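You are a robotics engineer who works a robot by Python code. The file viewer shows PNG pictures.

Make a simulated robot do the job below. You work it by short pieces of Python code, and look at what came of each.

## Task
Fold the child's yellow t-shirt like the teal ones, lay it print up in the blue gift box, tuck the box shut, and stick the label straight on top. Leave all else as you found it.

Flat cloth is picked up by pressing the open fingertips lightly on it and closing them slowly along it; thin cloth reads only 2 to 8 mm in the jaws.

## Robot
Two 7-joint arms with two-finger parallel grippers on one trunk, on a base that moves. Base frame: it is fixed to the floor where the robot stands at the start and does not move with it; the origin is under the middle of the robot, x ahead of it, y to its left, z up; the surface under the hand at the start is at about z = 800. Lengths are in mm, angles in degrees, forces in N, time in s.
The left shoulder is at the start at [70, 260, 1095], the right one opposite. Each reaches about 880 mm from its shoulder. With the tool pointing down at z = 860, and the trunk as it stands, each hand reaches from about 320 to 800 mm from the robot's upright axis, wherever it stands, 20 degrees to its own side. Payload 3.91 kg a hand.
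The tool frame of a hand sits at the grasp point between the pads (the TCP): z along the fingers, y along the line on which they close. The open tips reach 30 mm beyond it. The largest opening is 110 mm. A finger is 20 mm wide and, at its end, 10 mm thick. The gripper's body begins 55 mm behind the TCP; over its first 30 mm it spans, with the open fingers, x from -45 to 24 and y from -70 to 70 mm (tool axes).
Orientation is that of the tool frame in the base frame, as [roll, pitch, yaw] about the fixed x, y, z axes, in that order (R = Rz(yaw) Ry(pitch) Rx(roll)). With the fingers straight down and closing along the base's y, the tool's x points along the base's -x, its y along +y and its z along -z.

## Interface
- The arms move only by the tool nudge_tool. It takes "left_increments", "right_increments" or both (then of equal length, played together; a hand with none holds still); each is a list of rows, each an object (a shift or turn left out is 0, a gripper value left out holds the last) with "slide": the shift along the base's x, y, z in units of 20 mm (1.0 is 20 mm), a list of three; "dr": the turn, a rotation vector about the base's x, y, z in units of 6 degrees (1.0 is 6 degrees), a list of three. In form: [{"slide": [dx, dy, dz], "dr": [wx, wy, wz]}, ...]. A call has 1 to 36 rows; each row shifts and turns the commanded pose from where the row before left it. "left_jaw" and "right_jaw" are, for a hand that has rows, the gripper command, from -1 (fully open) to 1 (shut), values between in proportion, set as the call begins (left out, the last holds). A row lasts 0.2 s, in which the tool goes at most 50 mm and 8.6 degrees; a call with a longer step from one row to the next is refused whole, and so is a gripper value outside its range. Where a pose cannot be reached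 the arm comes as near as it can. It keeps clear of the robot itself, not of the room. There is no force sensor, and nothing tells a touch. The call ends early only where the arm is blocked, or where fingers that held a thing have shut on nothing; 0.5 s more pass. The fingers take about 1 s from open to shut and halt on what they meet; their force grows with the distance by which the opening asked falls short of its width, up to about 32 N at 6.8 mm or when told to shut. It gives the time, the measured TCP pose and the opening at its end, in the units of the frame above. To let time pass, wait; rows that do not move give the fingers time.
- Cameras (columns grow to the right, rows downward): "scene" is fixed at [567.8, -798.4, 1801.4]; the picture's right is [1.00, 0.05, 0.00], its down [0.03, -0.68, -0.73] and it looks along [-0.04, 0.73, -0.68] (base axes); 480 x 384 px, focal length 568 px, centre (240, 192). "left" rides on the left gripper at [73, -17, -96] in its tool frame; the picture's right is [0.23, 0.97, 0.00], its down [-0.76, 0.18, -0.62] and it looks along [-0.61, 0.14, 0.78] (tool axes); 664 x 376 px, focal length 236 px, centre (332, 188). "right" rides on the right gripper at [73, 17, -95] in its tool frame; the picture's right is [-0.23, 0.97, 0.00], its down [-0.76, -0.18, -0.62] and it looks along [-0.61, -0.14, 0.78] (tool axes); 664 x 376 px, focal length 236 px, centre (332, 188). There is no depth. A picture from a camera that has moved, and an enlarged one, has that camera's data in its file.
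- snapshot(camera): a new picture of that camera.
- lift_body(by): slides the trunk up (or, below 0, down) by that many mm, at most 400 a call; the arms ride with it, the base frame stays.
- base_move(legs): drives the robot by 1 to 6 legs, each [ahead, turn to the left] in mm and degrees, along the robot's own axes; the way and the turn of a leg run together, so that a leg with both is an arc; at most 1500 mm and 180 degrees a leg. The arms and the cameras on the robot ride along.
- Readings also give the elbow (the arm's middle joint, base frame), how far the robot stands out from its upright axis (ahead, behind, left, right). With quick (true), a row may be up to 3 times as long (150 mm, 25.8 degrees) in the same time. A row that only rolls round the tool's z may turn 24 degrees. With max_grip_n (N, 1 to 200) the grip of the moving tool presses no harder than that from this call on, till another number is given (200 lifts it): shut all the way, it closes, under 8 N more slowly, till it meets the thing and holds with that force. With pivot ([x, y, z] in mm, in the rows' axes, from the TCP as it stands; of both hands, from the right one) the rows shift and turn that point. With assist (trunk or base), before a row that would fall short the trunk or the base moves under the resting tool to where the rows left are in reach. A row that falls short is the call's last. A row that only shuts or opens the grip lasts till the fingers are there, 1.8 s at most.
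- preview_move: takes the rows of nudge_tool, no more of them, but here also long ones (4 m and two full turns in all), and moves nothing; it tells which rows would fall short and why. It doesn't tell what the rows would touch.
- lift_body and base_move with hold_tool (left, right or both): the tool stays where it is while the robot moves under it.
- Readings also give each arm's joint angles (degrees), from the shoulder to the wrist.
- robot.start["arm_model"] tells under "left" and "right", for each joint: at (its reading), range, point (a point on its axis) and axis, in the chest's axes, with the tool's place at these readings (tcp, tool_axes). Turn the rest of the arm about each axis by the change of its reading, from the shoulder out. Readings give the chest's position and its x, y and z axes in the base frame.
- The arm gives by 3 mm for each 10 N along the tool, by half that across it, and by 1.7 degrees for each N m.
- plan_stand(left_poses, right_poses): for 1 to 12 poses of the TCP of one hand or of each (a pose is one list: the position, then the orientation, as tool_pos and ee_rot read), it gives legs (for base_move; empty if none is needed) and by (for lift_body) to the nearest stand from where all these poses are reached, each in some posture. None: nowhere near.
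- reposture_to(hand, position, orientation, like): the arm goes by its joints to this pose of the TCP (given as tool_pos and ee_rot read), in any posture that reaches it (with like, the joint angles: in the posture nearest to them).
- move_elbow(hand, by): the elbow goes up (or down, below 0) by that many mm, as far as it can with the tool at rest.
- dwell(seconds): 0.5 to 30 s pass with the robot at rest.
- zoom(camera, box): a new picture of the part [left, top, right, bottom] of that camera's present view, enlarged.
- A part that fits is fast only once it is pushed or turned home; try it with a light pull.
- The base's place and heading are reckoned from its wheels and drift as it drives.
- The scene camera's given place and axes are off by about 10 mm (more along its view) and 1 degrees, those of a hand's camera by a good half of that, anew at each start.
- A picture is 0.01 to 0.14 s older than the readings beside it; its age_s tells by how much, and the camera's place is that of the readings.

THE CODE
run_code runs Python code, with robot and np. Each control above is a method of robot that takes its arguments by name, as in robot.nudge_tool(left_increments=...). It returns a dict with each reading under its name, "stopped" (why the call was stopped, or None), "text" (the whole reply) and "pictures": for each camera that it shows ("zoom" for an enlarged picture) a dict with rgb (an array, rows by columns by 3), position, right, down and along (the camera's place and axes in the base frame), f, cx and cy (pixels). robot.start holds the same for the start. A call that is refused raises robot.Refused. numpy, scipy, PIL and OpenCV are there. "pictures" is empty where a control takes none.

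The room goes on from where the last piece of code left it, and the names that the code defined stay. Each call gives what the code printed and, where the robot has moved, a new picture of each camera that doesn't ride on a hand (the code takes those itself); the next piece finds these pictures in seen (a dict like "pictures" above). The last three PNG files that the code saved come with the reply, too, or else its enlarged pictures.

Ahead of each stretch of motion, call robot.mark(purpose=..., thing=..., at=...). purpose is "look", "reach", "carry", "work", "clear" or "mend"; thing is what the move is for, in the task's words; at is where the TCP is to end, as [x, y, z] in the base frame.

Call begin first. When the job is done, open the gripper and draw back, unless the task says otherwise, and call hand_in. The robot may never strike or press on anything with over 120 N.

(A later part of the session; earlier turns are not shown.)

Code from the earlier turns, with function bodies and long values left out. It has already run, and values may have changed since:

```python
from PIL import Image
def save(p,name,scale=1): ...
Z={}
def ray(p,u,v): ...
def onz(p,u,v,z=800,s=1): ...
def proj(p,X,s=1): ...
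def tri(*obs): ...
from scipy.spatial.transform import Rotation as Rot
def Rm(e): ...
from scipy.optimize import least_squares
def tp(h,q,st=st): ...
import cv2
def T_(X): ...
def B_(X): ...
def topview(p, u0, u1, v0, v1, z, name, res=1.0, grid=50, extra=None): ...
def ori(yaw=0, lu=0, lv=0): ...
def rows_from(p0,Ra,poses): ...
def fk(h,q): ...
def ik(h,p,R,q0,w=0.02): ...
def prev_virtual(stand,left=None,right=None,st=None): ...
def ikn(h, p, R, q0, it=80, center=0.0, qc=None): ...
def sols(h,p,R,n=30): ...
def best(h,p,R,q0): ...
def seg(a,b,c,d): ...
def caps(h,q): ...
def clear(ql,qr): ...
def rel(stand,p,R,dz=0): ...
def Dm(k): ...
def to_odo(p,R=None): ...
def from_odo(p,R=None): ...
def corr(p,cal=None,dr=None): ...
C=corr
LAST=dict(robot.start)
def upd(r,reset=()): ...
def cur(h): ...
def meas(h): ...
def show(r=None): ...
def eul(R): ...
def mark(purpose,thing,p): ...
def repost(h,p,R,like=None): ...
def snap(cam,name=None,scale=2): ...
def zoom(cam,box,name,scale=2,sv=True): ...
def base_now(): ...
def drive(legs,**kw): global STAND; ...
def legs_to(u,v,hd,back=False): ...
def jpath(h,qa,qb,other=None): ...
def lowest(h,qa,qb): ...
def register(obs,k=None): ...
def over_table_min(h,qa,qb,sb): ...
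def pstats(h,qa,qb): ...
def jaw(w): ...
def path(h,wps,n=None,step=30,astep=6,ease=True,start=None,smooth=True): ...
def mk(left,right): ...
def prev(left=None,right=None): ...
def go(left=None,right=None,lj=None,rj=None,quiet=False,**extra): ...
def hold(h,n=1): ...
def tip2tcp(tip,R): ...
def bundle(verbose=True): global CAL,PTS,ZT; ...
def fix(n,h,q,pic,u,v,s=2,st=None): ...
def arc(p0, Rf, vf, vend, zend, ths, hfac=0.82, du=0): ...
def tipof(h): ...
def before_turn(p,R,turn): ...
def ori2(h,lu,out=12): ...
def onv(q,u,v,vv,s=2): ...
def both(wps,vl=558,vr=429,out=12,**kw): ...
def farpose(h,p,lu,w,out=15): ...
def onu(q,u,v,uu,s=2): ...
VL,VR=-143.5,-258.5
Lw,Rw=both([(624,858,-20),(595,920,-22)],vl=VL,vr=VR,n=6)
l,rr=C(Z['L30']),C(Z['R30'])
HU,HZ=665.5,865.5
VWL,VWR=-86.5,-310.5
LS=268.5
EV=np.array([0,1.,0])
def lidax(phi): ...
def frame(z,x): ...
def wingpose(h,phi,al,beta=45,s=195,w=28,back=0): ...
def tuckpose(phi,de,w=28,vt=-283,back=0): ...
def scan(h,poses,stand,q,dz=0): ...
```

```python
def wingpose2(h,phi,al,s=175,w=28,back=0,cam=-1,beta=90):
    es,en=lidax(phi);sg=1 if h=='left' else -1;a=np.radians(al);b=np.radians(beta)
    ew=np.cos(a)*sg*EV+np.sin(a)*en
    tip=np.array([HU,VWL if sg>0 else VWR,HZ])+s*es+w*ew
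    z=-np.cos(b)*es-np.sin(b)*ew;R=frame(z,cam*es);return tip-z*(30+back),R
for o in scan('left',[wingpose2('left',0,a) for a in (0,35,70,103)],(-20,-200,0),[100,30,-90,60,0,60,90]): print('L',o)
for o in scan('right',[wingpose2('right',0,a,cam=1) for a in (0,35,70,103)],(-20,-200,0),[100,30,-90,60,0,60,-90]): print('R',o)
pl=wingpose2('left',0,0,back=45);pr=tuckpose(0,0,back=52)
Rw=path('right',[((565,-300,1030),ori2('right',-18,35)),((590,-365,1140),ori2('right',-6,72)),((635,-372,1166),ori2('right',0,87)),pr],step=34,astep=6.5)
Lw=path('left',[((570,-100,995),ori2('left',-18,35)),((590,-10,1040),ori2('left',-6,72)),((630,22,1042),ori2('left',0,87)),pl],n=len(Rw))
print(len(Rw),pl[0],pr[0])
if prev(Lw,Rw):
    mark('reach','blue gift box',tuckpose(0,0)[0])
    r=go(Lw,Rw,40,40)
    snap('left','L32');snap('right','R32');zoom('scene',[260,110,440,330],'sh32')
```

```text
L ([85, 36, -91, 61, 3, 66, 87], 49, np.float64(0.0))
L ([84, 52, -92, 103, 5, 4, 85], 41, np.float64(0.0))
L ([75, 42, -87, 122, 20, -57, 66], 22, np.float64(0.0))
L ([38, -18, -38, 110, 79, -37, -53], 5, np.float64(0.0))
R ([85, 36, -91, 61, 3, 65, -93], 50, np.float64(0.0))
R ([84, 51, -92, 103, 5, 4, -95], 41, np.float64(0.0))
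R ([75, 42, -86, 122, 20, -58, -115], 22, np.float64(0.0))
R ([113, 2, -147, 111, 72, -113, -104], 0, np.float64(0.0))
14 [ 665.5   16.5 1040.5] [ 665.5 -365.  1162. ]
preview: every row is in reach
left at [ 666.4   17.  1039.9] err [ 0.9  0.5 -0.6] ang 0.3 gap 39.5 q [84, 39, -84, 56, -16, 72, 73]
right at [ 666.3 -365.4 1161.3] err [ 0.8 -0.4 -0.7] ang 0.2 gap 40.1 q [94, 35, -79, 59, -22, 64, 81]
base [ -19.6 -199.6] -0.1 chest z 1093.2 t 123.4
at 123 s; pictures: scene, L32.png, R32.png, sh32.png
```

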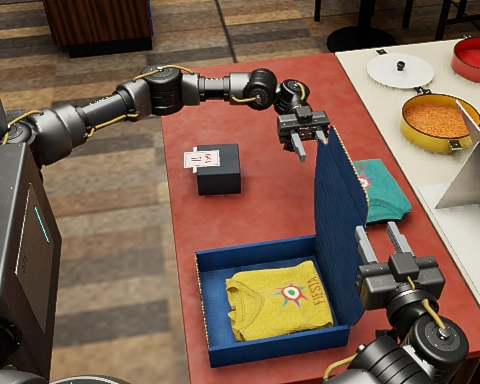

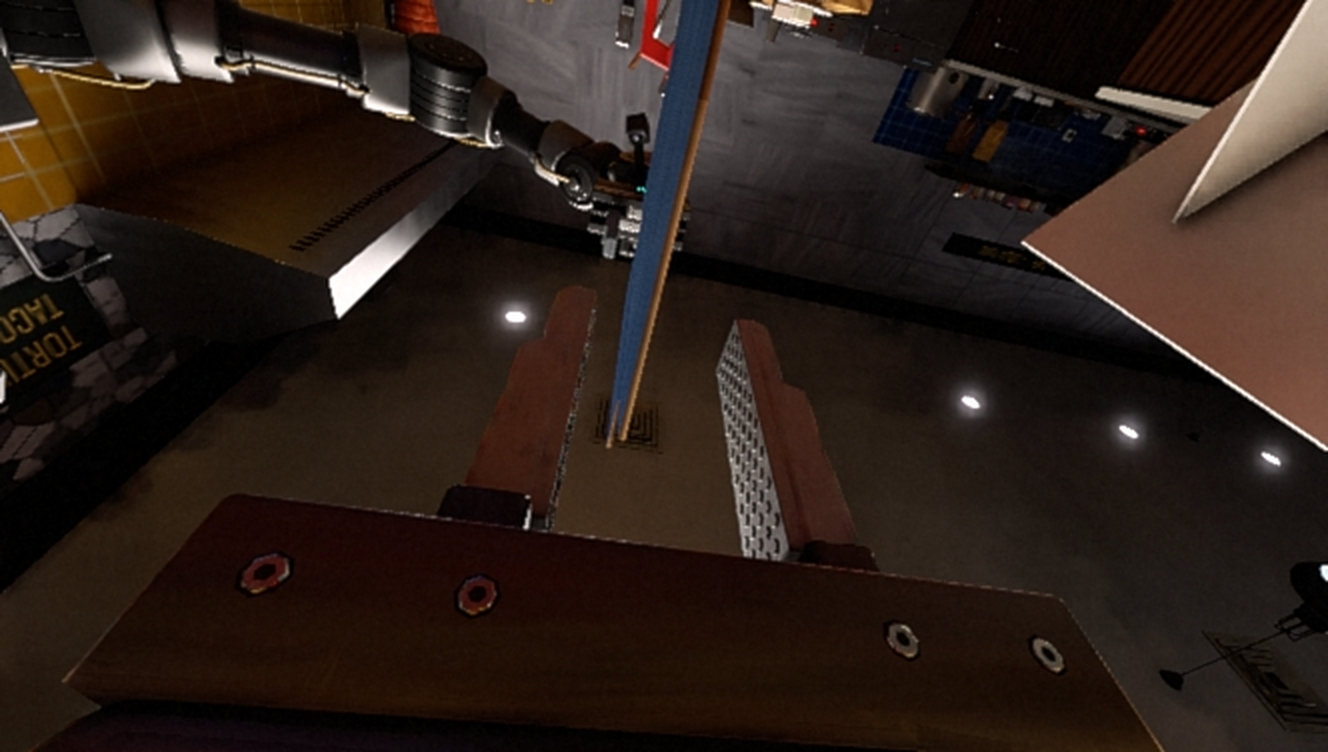

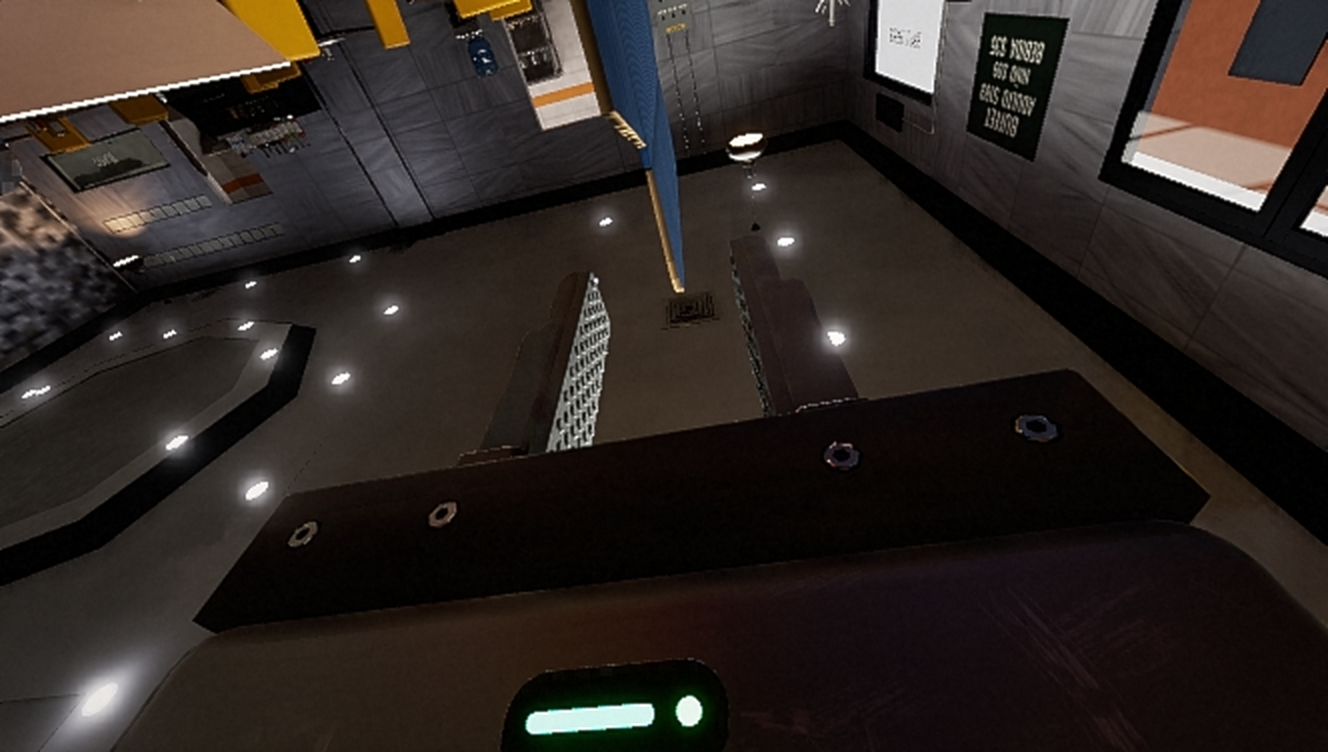

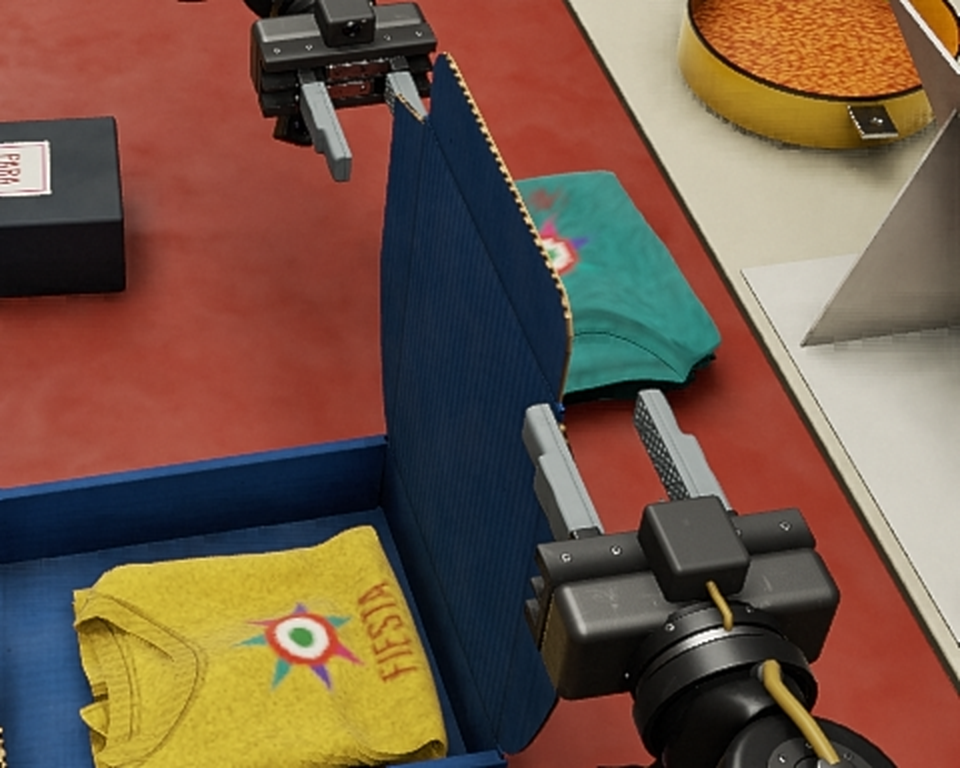

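```python
l,rr=C(Z['L32']),C(Z['R32'])
print('tuck edge',[onv(rr,*uv,-305) for uv in [(650,172),(662,225),(672,270)]],'lid corner',onv(rr,648,160,-309),'wingR',onv(rr,643,146,-311),onv(rr,609,114,-366),onv(rr,580,1,-366))
print('wingL',[onv(l,*uv,-31) for uv in [(623,438),(660,290),(703,101)]])
print('scene',onv(C(Z['sh32']),562,410,-309),onv(C(Z['sh32']),429,118,-87))
p,R=meas('right');print([proj(C(Z['sh32']),B_(p+R@np.array(q)),2) for q in [(-10,20,30),(-10,-20,30)]])
```

```text
tuck edge [array([ 666.6, -305. , 1136. ]), array([ 666.8, -305. , 1153.9]), array([ 667.1, -305. , 1171.3])] lid corner [ 666.  -309.  1131.3] wingR [ 666.4 -311.  1126.6] [ 666.5 -366.  1107.9] [ 666.3 -366.  1091.1]
wingL [array([ 664.9,  -31. , 1104.2]), array([ 664.9,  -31. , 1034.7]), array([663.9, -31. , 980.9])]
scene [ 667.1 -309.  1132.5] [ 666.4  -87.  1131.8]
[array([547.6, 398.9]), array([634.8, 387.2])]
at 123 s; pictures: none, as the robot has not moved
```

```python
HU=665.2
def tuckpose(phi,de,w=28,vt=-283,back=0,du=1.2):
    es,en=lidax(phi);d=np.radians(de);ef=np.cos(d)*es+np.sin(d)*en
    tip=np.array([HU+du,vt,HZ])+LS*es+w*ef
    R=frame(EV,-ef);return tip-EV*(30+back),R
Lw=path('left',[wingpose2('left',0,0)],n=4);Rw=path('right',[tuckpose(0,0)],n=4)
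r=go(Lw,Rw)
r=go(None,hold('right',4),None,0,max_grip_n=7)
Rw=[tuckpose(0,d) for d in np.r_[3,np.arange(10,126,7.6),130]]
if prev(None,Rw) and 0.5<LAST['right_finger_gap']<6:
    mark('work','blue gift box',Rw[-1][0])
    r=go(None,Rw)
snap('right','R33',1.5);snap('left','L33',1.5);zoom('scene',[260,110,440,330],'sh33');
```

```text
left at [ 664.8  -29.4 1041. ] err [-0.4 -0.9  0.5] ang 0.4 gap 39.5 q [83, 36, -82, 60, -17, 66, 73]
right at [ 666.3 -312.6 1162.2] err [-0.1  0.4  0.2] ang 0.2 gap 40.1 q [93, 31, -77, 62, -22, 58, 81]
base [ -19.6 -199.6] -0.1 chest z 1093.2 t 125.4
left at [ 665.2  -29.1 1040.8] err [-0.  -0.6  0.3] ang 0.3 gap 39.5 q [83, 36, -82, 60, -17, 66, 73]
right at [ 666.  -313.  1162.2] err [-0.4  0.   0.2] ang 0.2 gap 2.7 q [93, 31, -77, 62, -22, 58, 81]
base [ -19.6 -199.6] -0.1 chest z 1093.2 t 128.9
preview: every row is in reach
left at [ 664.9  -28.9 1041.1] err [-0.3 -0.4  0.6] ang 0.4 gap 39.5 q [83, 36, -82, 60, -17, 66, 73]
right at [ 643.3 -313.4 1117.8] err [-1.6 -0.4  1.8] ang 0.2 gap 8.4 q [99, 34, -108, 70, 26, 53, -21]
base [ -19.6 -199.6] -0.1 chest z 1094.0 t 132.9
at 133 s; pictures: scene, R33.png, L33.png, sh33.png
```

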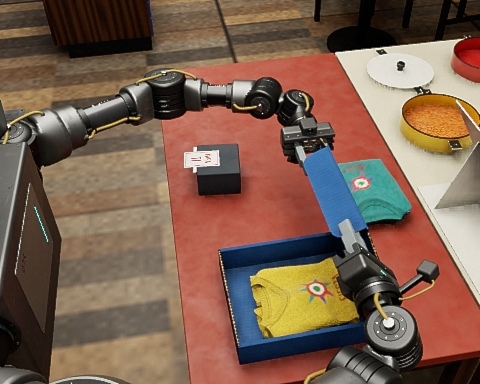

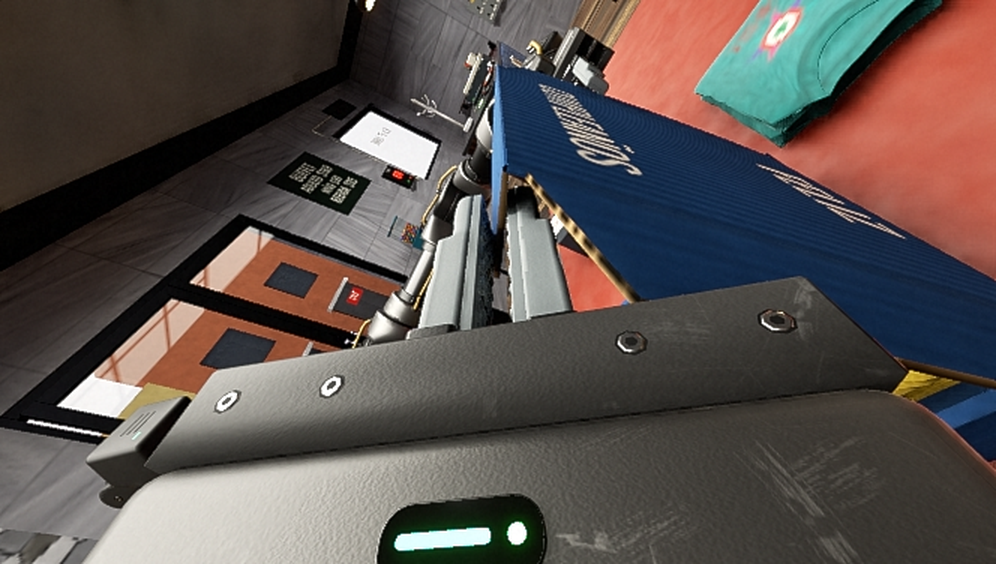

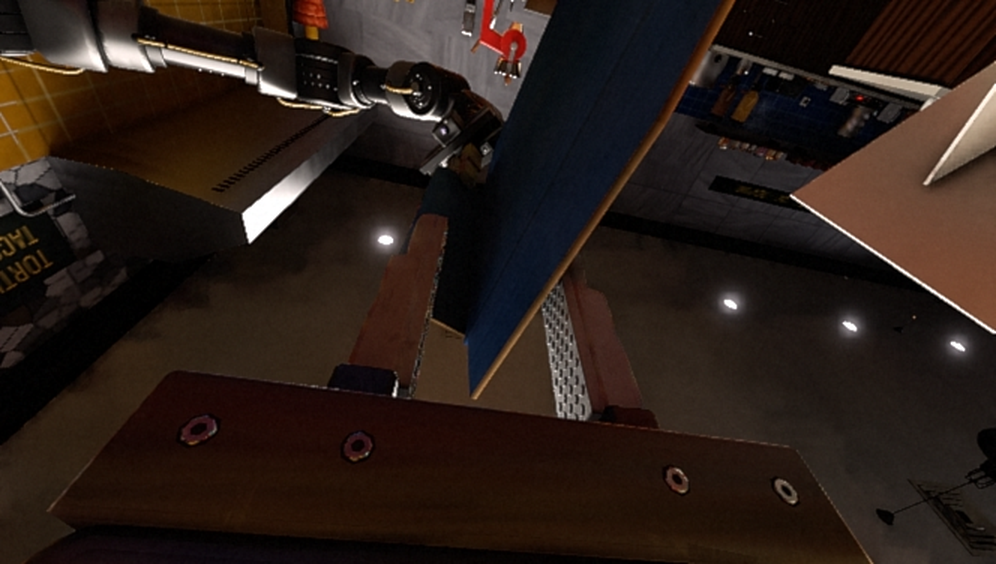

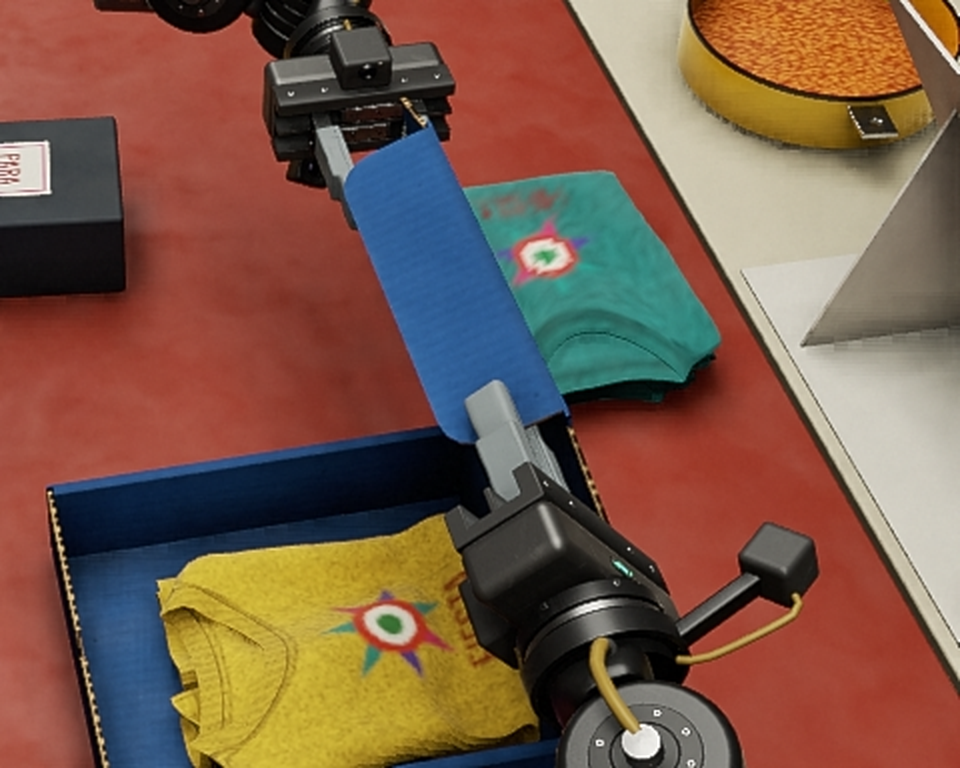

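```python
zoom('scene',[205,215,400,371],'bx33');zoom('scene',[295,135,400,260],'tk33');zoom('right',[270,10,470,220],'Rtk33')
s=C(Z['sh33']);l=C(Z['L33']);rr=C(Z['R33'])
print('bff',T_(onz(s,47,489,866,2)))
print('lid corners',onv(s,566,413,-309),onv(s,429,126,-87),'flap tip near',onv(s,447,438,-297),'far',onv(s,347,180,-100))
print('L: wing tip',[onv(l,*uv,-31,1.5) for uv in [(476,397),(700,62)]],'lid corner',onv(l,467,340,-87,1.5),'flap',onv(l,433,320,-92,1.5))
print('R: root',onv(rr,508,165,-309,1.5),'flap',onv(rr,497,232,-305,1.5))
```

```text
bff [444.5 -82.9 866. ]
lid corners [ 669.4 -309.  1130. ] [ 666.9  -87.  1126.2] flap tip near [ 617.7 -297.  1110.1] far [ 618.8 -100.  1105.9]
L: wing tip [array([ 669. ,  -31. , 1098.5]), array([692.9, -31. , 965.3])] lid corner [ 665.9  -87.  1125.9] flap [ 643.8  -92.  1118.5]
R: root [ 672.7 -309.  1130.6] flap [ 648.5 -305.  1122. ]
at 133 s; pictures: bx33.png, tk33.png, Rtk33.png
```

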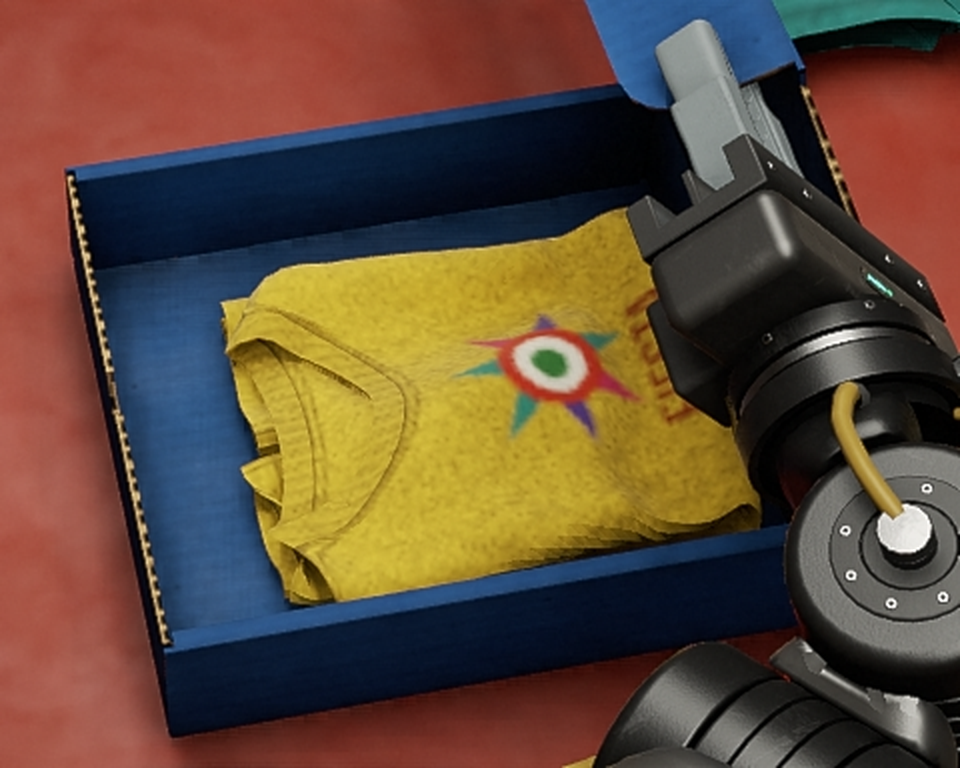

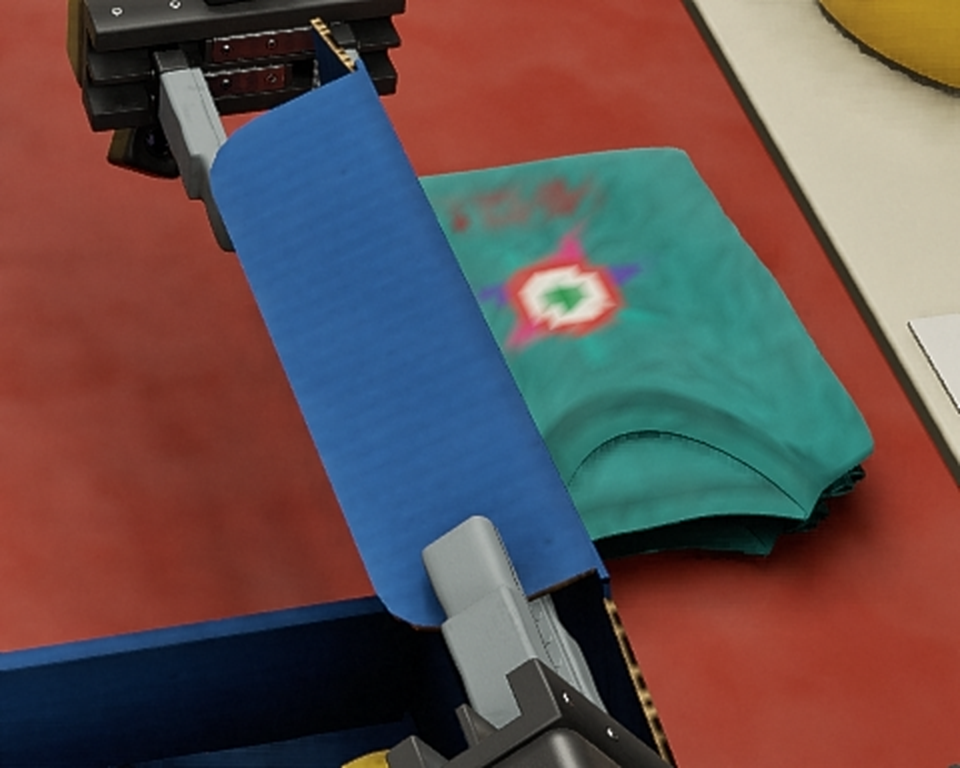

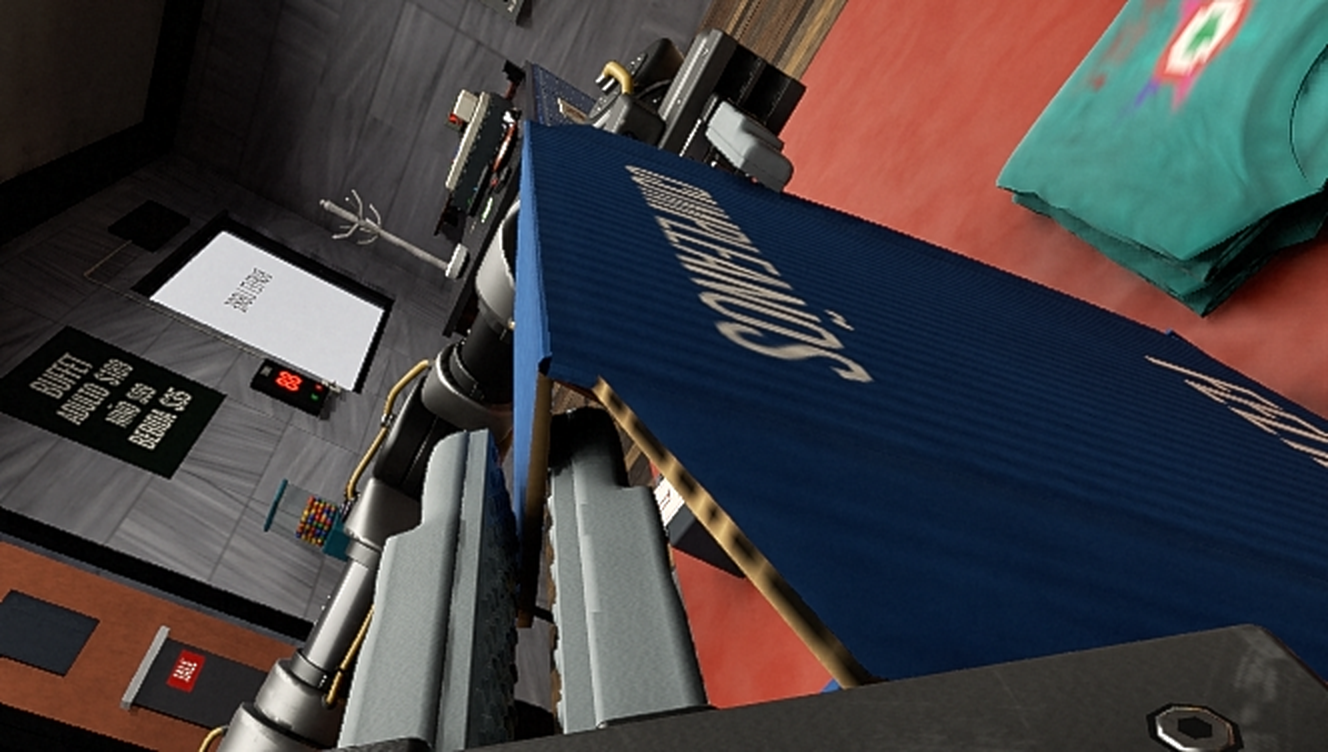

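```python
mark('mend','blue gift box',cur('left')[0])
r=go(hold('left',8),path('right',[(cur('right')[0]+[-1,0,3],None)],n=8),0,None,max_grip_n=7)
snap('right','R34',1.5);snap('left','L34',1.5);zoom('scene',[180,110,440,384],'sh34');
```

```text
left at [ 665.1  -28.6 1041.9] err [-0.1 -0.1  1.4] ang 0.4 gap 6.1 q [83, 37, -81, 61, -17, 65, 73]
right at [ 643.6 -313.6 1119.4] err [-0.4 -0.6  0.4] ang 0.5 gap 8.4 q [99, 34, -108, 70, 26, 53, -21]
base [ -19.6 -199.6] -0.1 chest z 1094.0 t 137.3
at 137 s; pictures: scene, R34.png, L34.png, sh34.png
```

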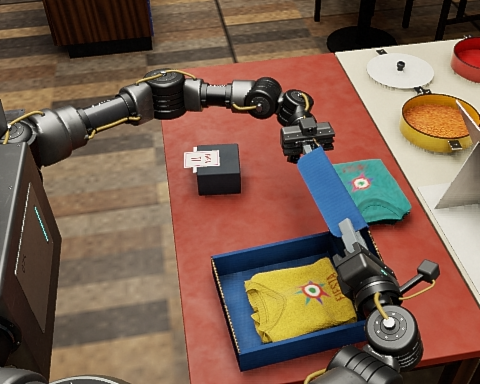

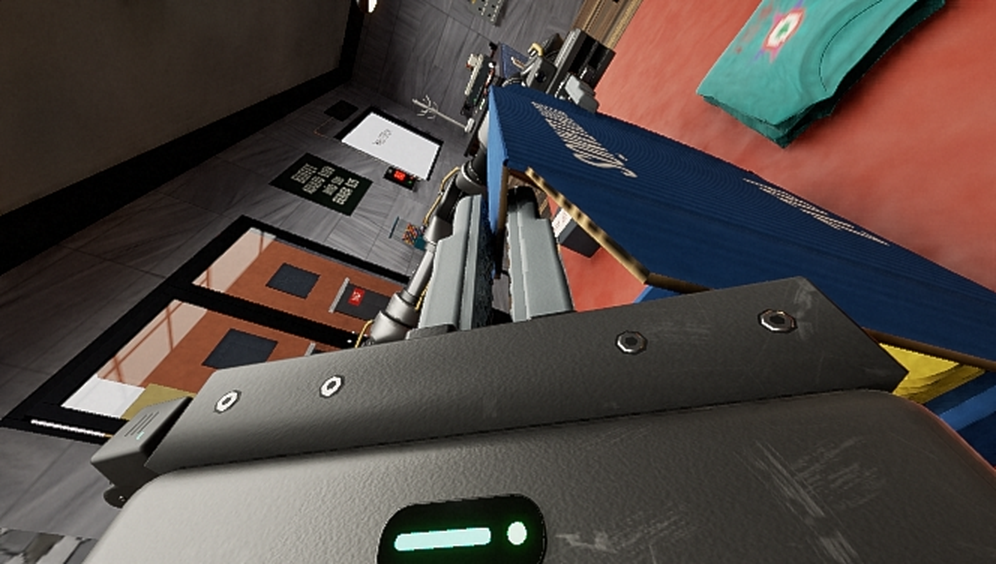

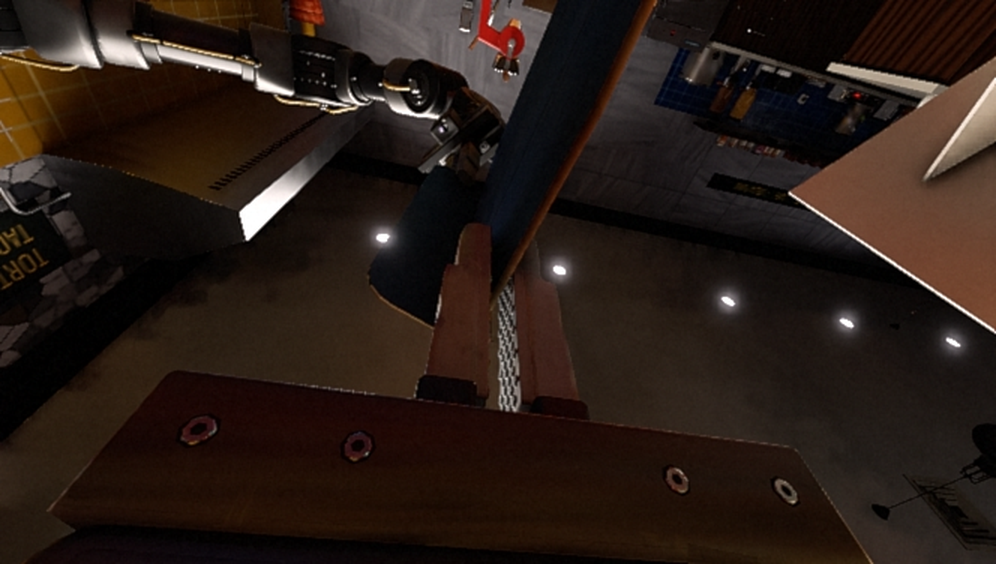

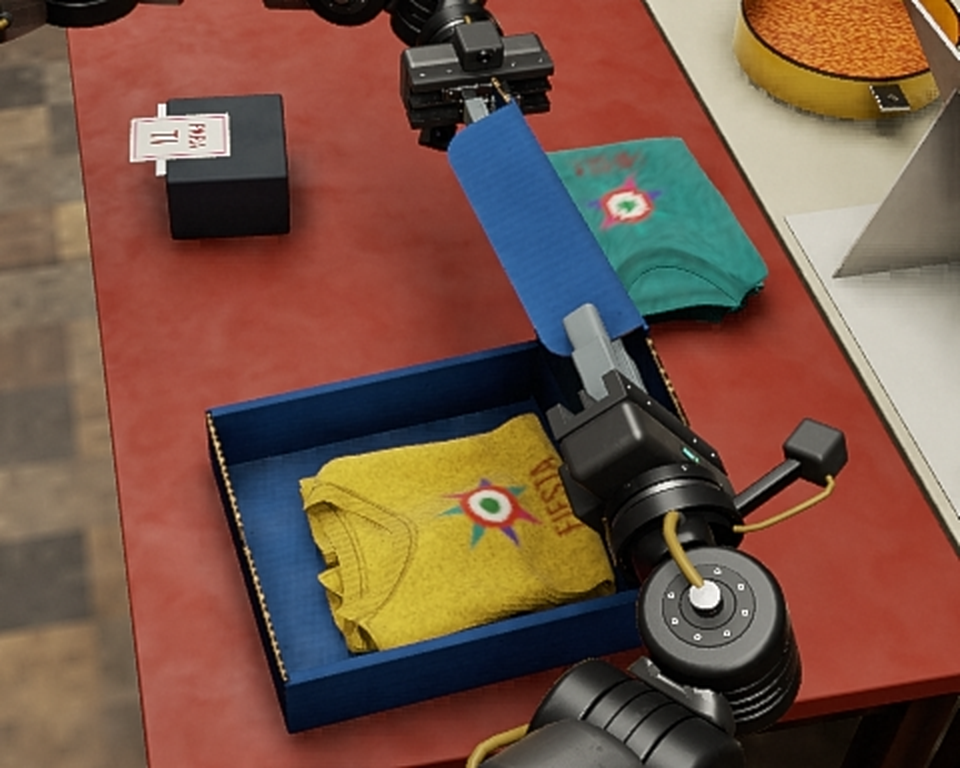

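```python
# box state: hinge centre (u,v), yaw psi, lid phi, tuck de, wings aL,aR
BX=dict(u=665.2,v=-199.5,psi=0,phi=0,de=0,aL=0,aR=0)
WOUT=[(0,1),(7.5,3),(17,12.5),(25,26),(29,37),(40,72),(55,125),(55,241),(0,261.5)]
def bframe(b):
    R=Rot.from_euler('z',b['psi'],degrees=True).as_matrix();es,en=lidax(b['phi'])
    return np.array([b['u'],b['v'],HZ]),R,R@es,R@en,R@EV
def bpts(b):
    o,R,es,en,ev=bframe(b);P={}
    for n,sg in (('L',1),('R',-1)):
        P['ft'+n]=o+R@[-273.4,sg*123.6,0];P['fb'+n]=o+R@[-273.2,sg*123,800-HZ];P['bt'+n]=o+R@[0,sg*123.6,0];P['bb'+n]=o+R@[1.5,sg*123,800-HZ]
        P['h'+n]=o+sg*112*ev;P['lid'+n]=o+LS*es+sg*111*ev
        d=np.radians(b['de']);ef=np.cos(d)*es+np.sin(d)*en
        P['tk0'+n]=o+LS*es+sg*107*ev;P['tk1'+n]=o+LS*es+sg*107*ev+35*ef;P['tk2'+n]=o+LS*es+sg*101*ev+50*ef;P['tk3'+n]=o+LS*es+sg*88*ev+57*ef
        a=np.radians(b['a'+n]);ew=np.cos(a)*sg*ev+np.sin(a)*en
        for i,(w,s_) in enumerate(WOUT): P['w%d'%i+n]=o+sg*112*ev+w*ew+s_*es
    return P
def overlay(p,b,name,s=2):
    q=C(p);im=np.array(Image.fromarray(np.asarray(p['rgb']).astype(np.uint8)).resize((int(p['rgb'].shape[1]*s),int(p['rgb'].shape[0]*s)),Image.LANCZOS));P=bpts(b)
    ch=[['ftL','ftR','btR','btL','ftL','fbL','fbR','ftR'],['fbR','bbR','btR'],['hL','lidL','lidR','hR'],['tk0L','tk1L','tk2L','tk3L','tk3R','tk2R','tk1R','tk0R']]+[['w%d'%i+n for i in range(len(WOUT))] for n in 'LR']
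    for c in ch:
        for a,b_ in zip(c,c[1:]):
            for t0 in np.arange(0,1,.125):
                A=B_(P[a]+(P[b_]-P[a])*t0);Bq=B_(P[a]+(P[b_]-P[a])*(t0+.07))
                if min((A-q['position'])@q['along'],(Bq-q['position'])@q['along'])>10: cv2.line(im,tuple(int(x) for x in proj(q,A,s).round()),tuple(int(x) for x in proj(q,Bq,s).round()),(0,255,0),1,cv2.LINE_AA)
    Image.fromarray(im).save(name+'.png')
def bfit(obs,keys):
    def f(x):
        b=dict(BX);b.update(zip(keys,x));P=bpts(b);r=[]
        for n,p,u,v,s in obs:
            q=C(p)
            if isinstance(n,tuple):
                o,d=ray(q,u/s,v/s);A,Bq=B_(P[n[0]]),B_(P[n[1]]);m=np.cross(d,Bq-A);r.append((A-o)@m/np.linalg.norm(m))
            else:
                X=B_(P[n]);r+=list((proj(q,X,s)-[u,v])*((X-q['position'])@q['along'])/q['f']/s)
        return np.array(r)
    s=least_squares(f,[BX[k] for k in keys]);BX.update(zip(keys,s.x));print({k:round(float(v),1) for k,v in BX.items()},'res',s.fun)
S34=Z['sh34'];BX.update(u=710,phi=10,de=100)
bfit([('ftL',S34,206,411,2),('ftR',S34,284,686,2),('fbR',S34,290,734,2),('lidL',S34,513,101,2),('lidR',S34,647,326,2),('tk2L',S34,448,150,2),('tk2R',S34,552,352,2)],['u','v','psi','phi','de'])
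overlay(S34,BX,'ov');overlay(Z['R34'],BX,'ov2',1.5);overlay(Z['L34'],BX,'ov3',1.5)
```

```text
{'u': 709.3, 'v': -193.7, 'psi': 5.3, 'phi': 10.6, 'de': 101.0, 'aL': 0.0, 'aR': 0.0} res [-0.8 -1.5  1.4 -1.  -1.3  0.  -2.4  0.1 -1.4  3.4 -0.1 -4.5  4.6  3.1]
at 137 s; pictures: ov.png, ov2.png, ov3.png
```

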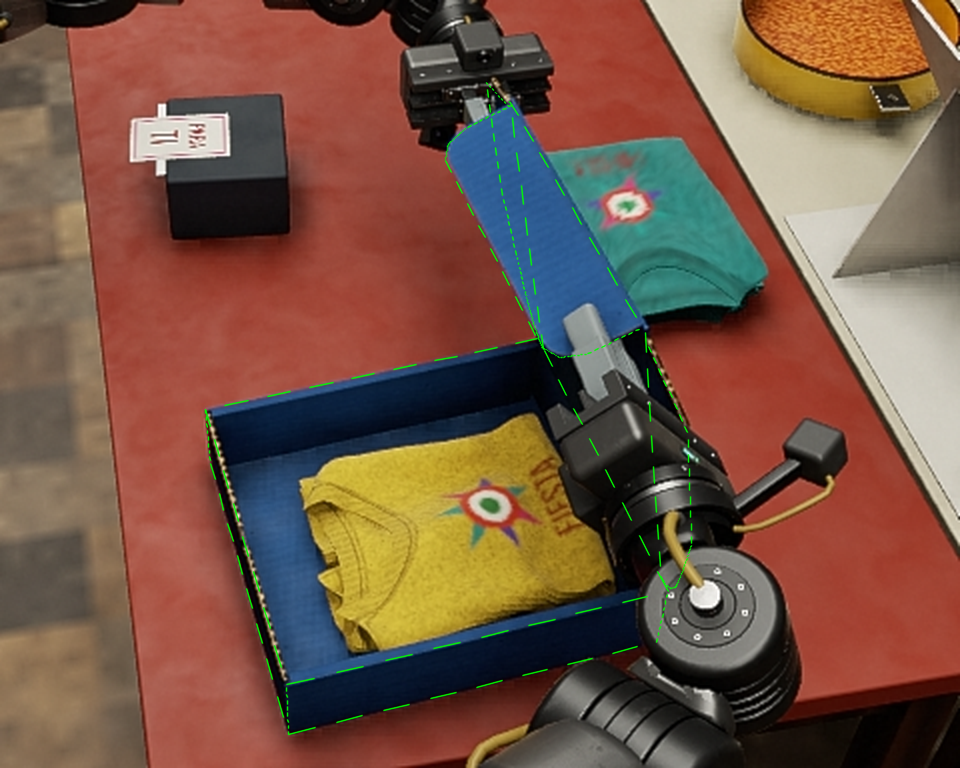

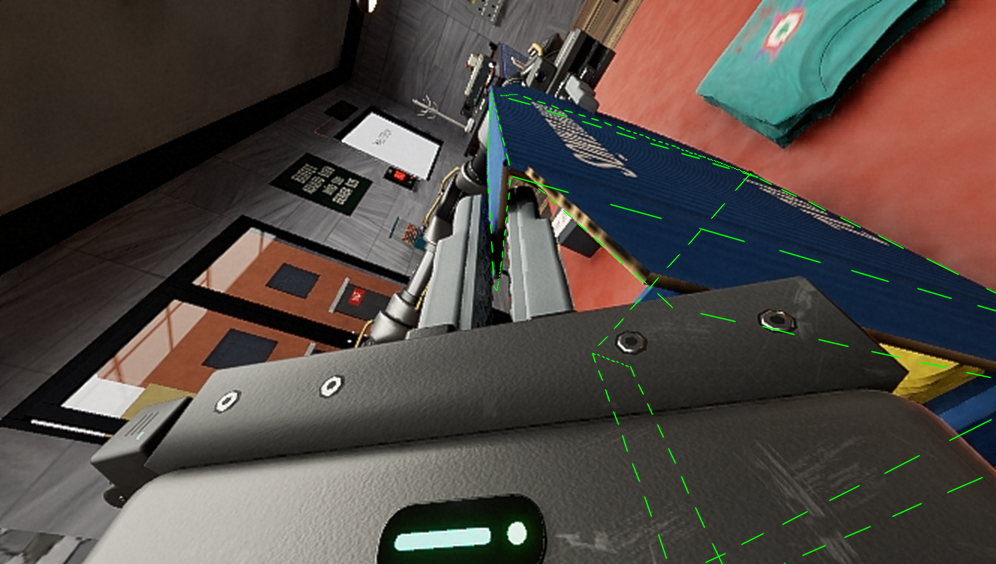

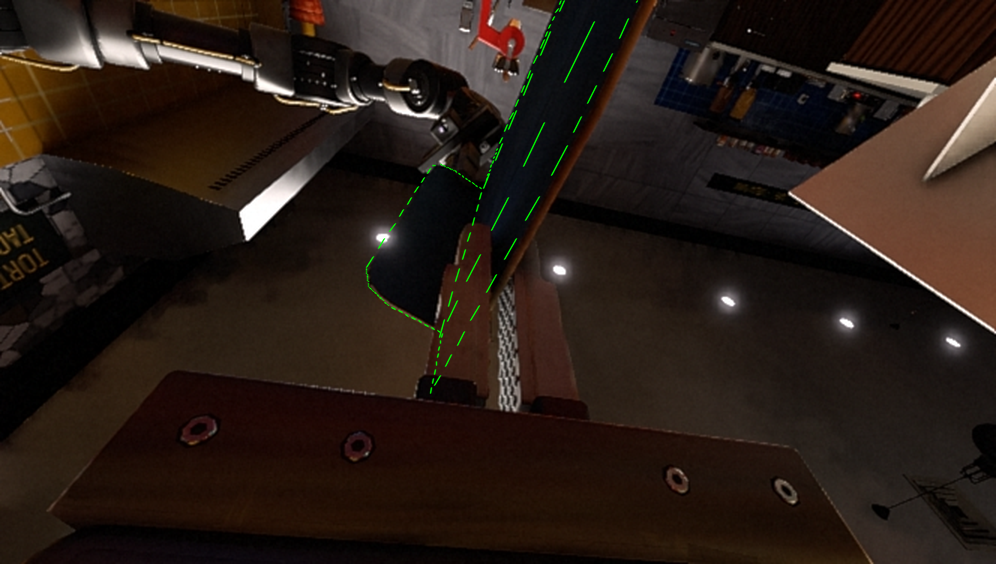

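```python
def tuckabs(hinge,ang,w,back=0,psi=0):
    Rz=Rot.from_euler('z',psi,degrees=True).as_matrix();d=np.radians(ang);ef=Rz@np.array([-np.sin(d),0,np.cos(d)]);ev=Rz@EV
    return np.array(hinge,float)+w*ef-ev*(30+back),frame(ev,-ef)
P_=bpts(BX);hg=P_['tk0R']+(P_['tk0L']-P_['tk0R'])*22/214;print(hg)
mark('work','blue gift box',tuckabs(hg,88,38)[0])
Rw=path('right',[tuckabs(hg+[0,0,1],108,33),tuckabs(hg+[0,0,2],86,38)],n=7)
if prev(None,Rw): r=go(None,Rw,None,28)
snap('right','R35',1.5);snap('left','L35',1.5);zoom('scene',[180,110,440,384],'sh35');
```

```text
[ 667.8 -282.9 1129.4]
preview: every row is in reach
left at [ 665.2  -29.6 1041.9] err [-0.  -1.1  1.4] ang 0.2 gap 6.1 q [83, 37, -81, 61, -17, 65, 73]
right at [ 629.3 -313.1 1134.6] err [-0.6 -0.2  0.6] ang 0.2 gap 28.3 q [97, 38, -97, 76, 10, 51, 14]
base [ -19.6 -199.6] -0.1 chest z 1094.0 t 139.2
at 139 s; pictures: scene, R35.png, L35.png, sh35.png
```

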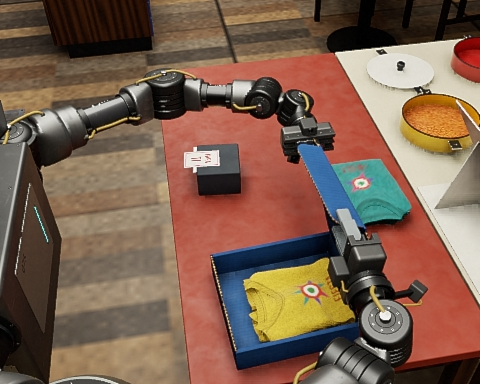

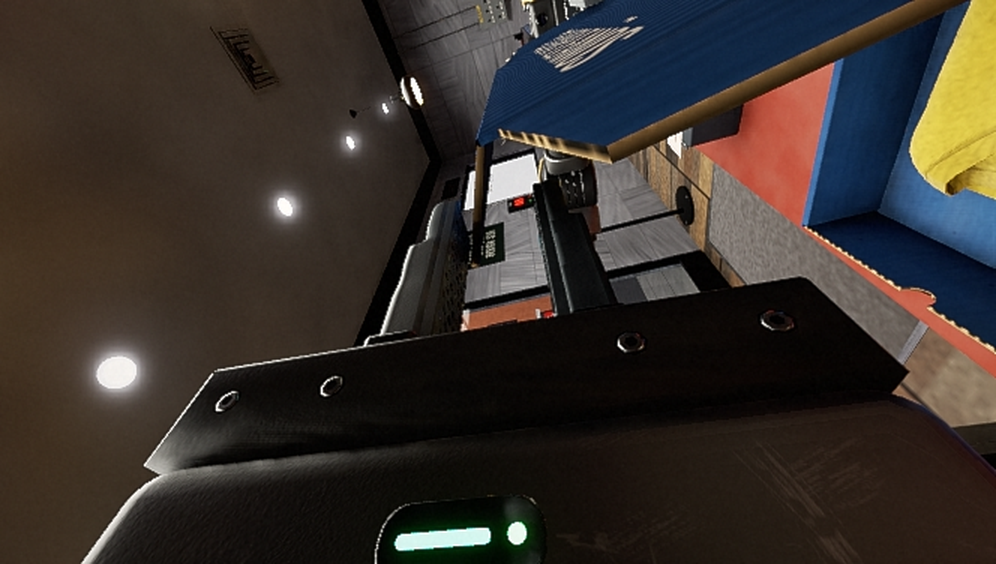

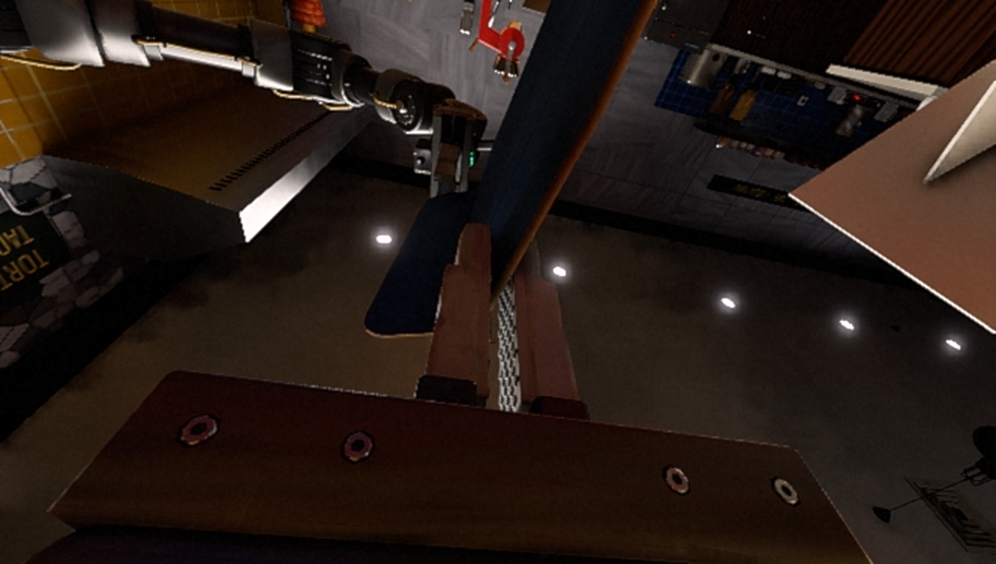

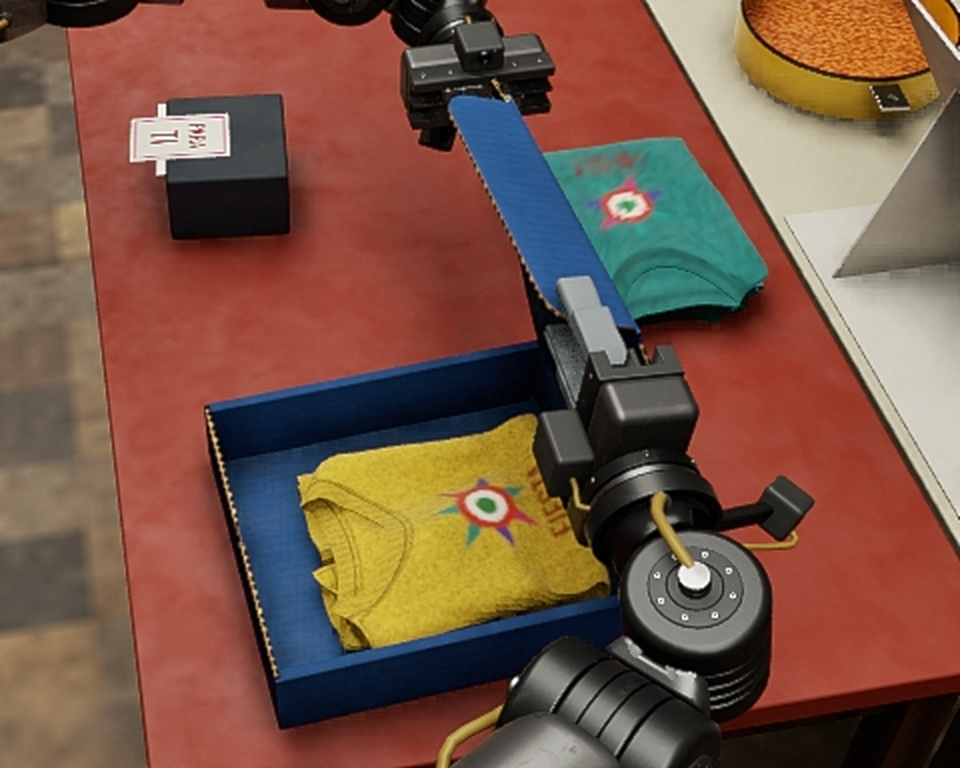

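```python
S35,R35,L35=Z['sh35'],Z['R35'],Z['L35']
bfit([('ftL',S35,205,407,2),('ftR',S35,276,682,2),('fbR',S35,281,729,2),('lidL',S35,511,100,2),('lidR',S35,639,331,2),('lidR',R35,482,140,1.5),(('tk3L','tk3R'),S35,480,175,2),(('tk3L','tk3R'),S35,530,275,2),(('tk0R','tk1R'),R35,478,220,1.5),(('tk0L','tk1L'),L35,400,336,1.5)],['u','v','psi','phi','de'])
zoom('right',[270,70,400,210],'Rtk35');overlay(Z['Rtk35'],BX,'ov')
```

```text
{'u': 706.9, 'v': -194.4, 'psi': 4.4, 'phi': 10.3, 'de': 59.4, 'aL': 0.0, 'aR': 0.0} res [-1.2 -1.3  1.3 -0.8 -0.5  0.9  0.   0.1  0.8  0.6  0.1  0.7 -0.1 -0.4 -0.8 -0. ]
at 139 s; pictures: Rtk35.png, ov.png
```

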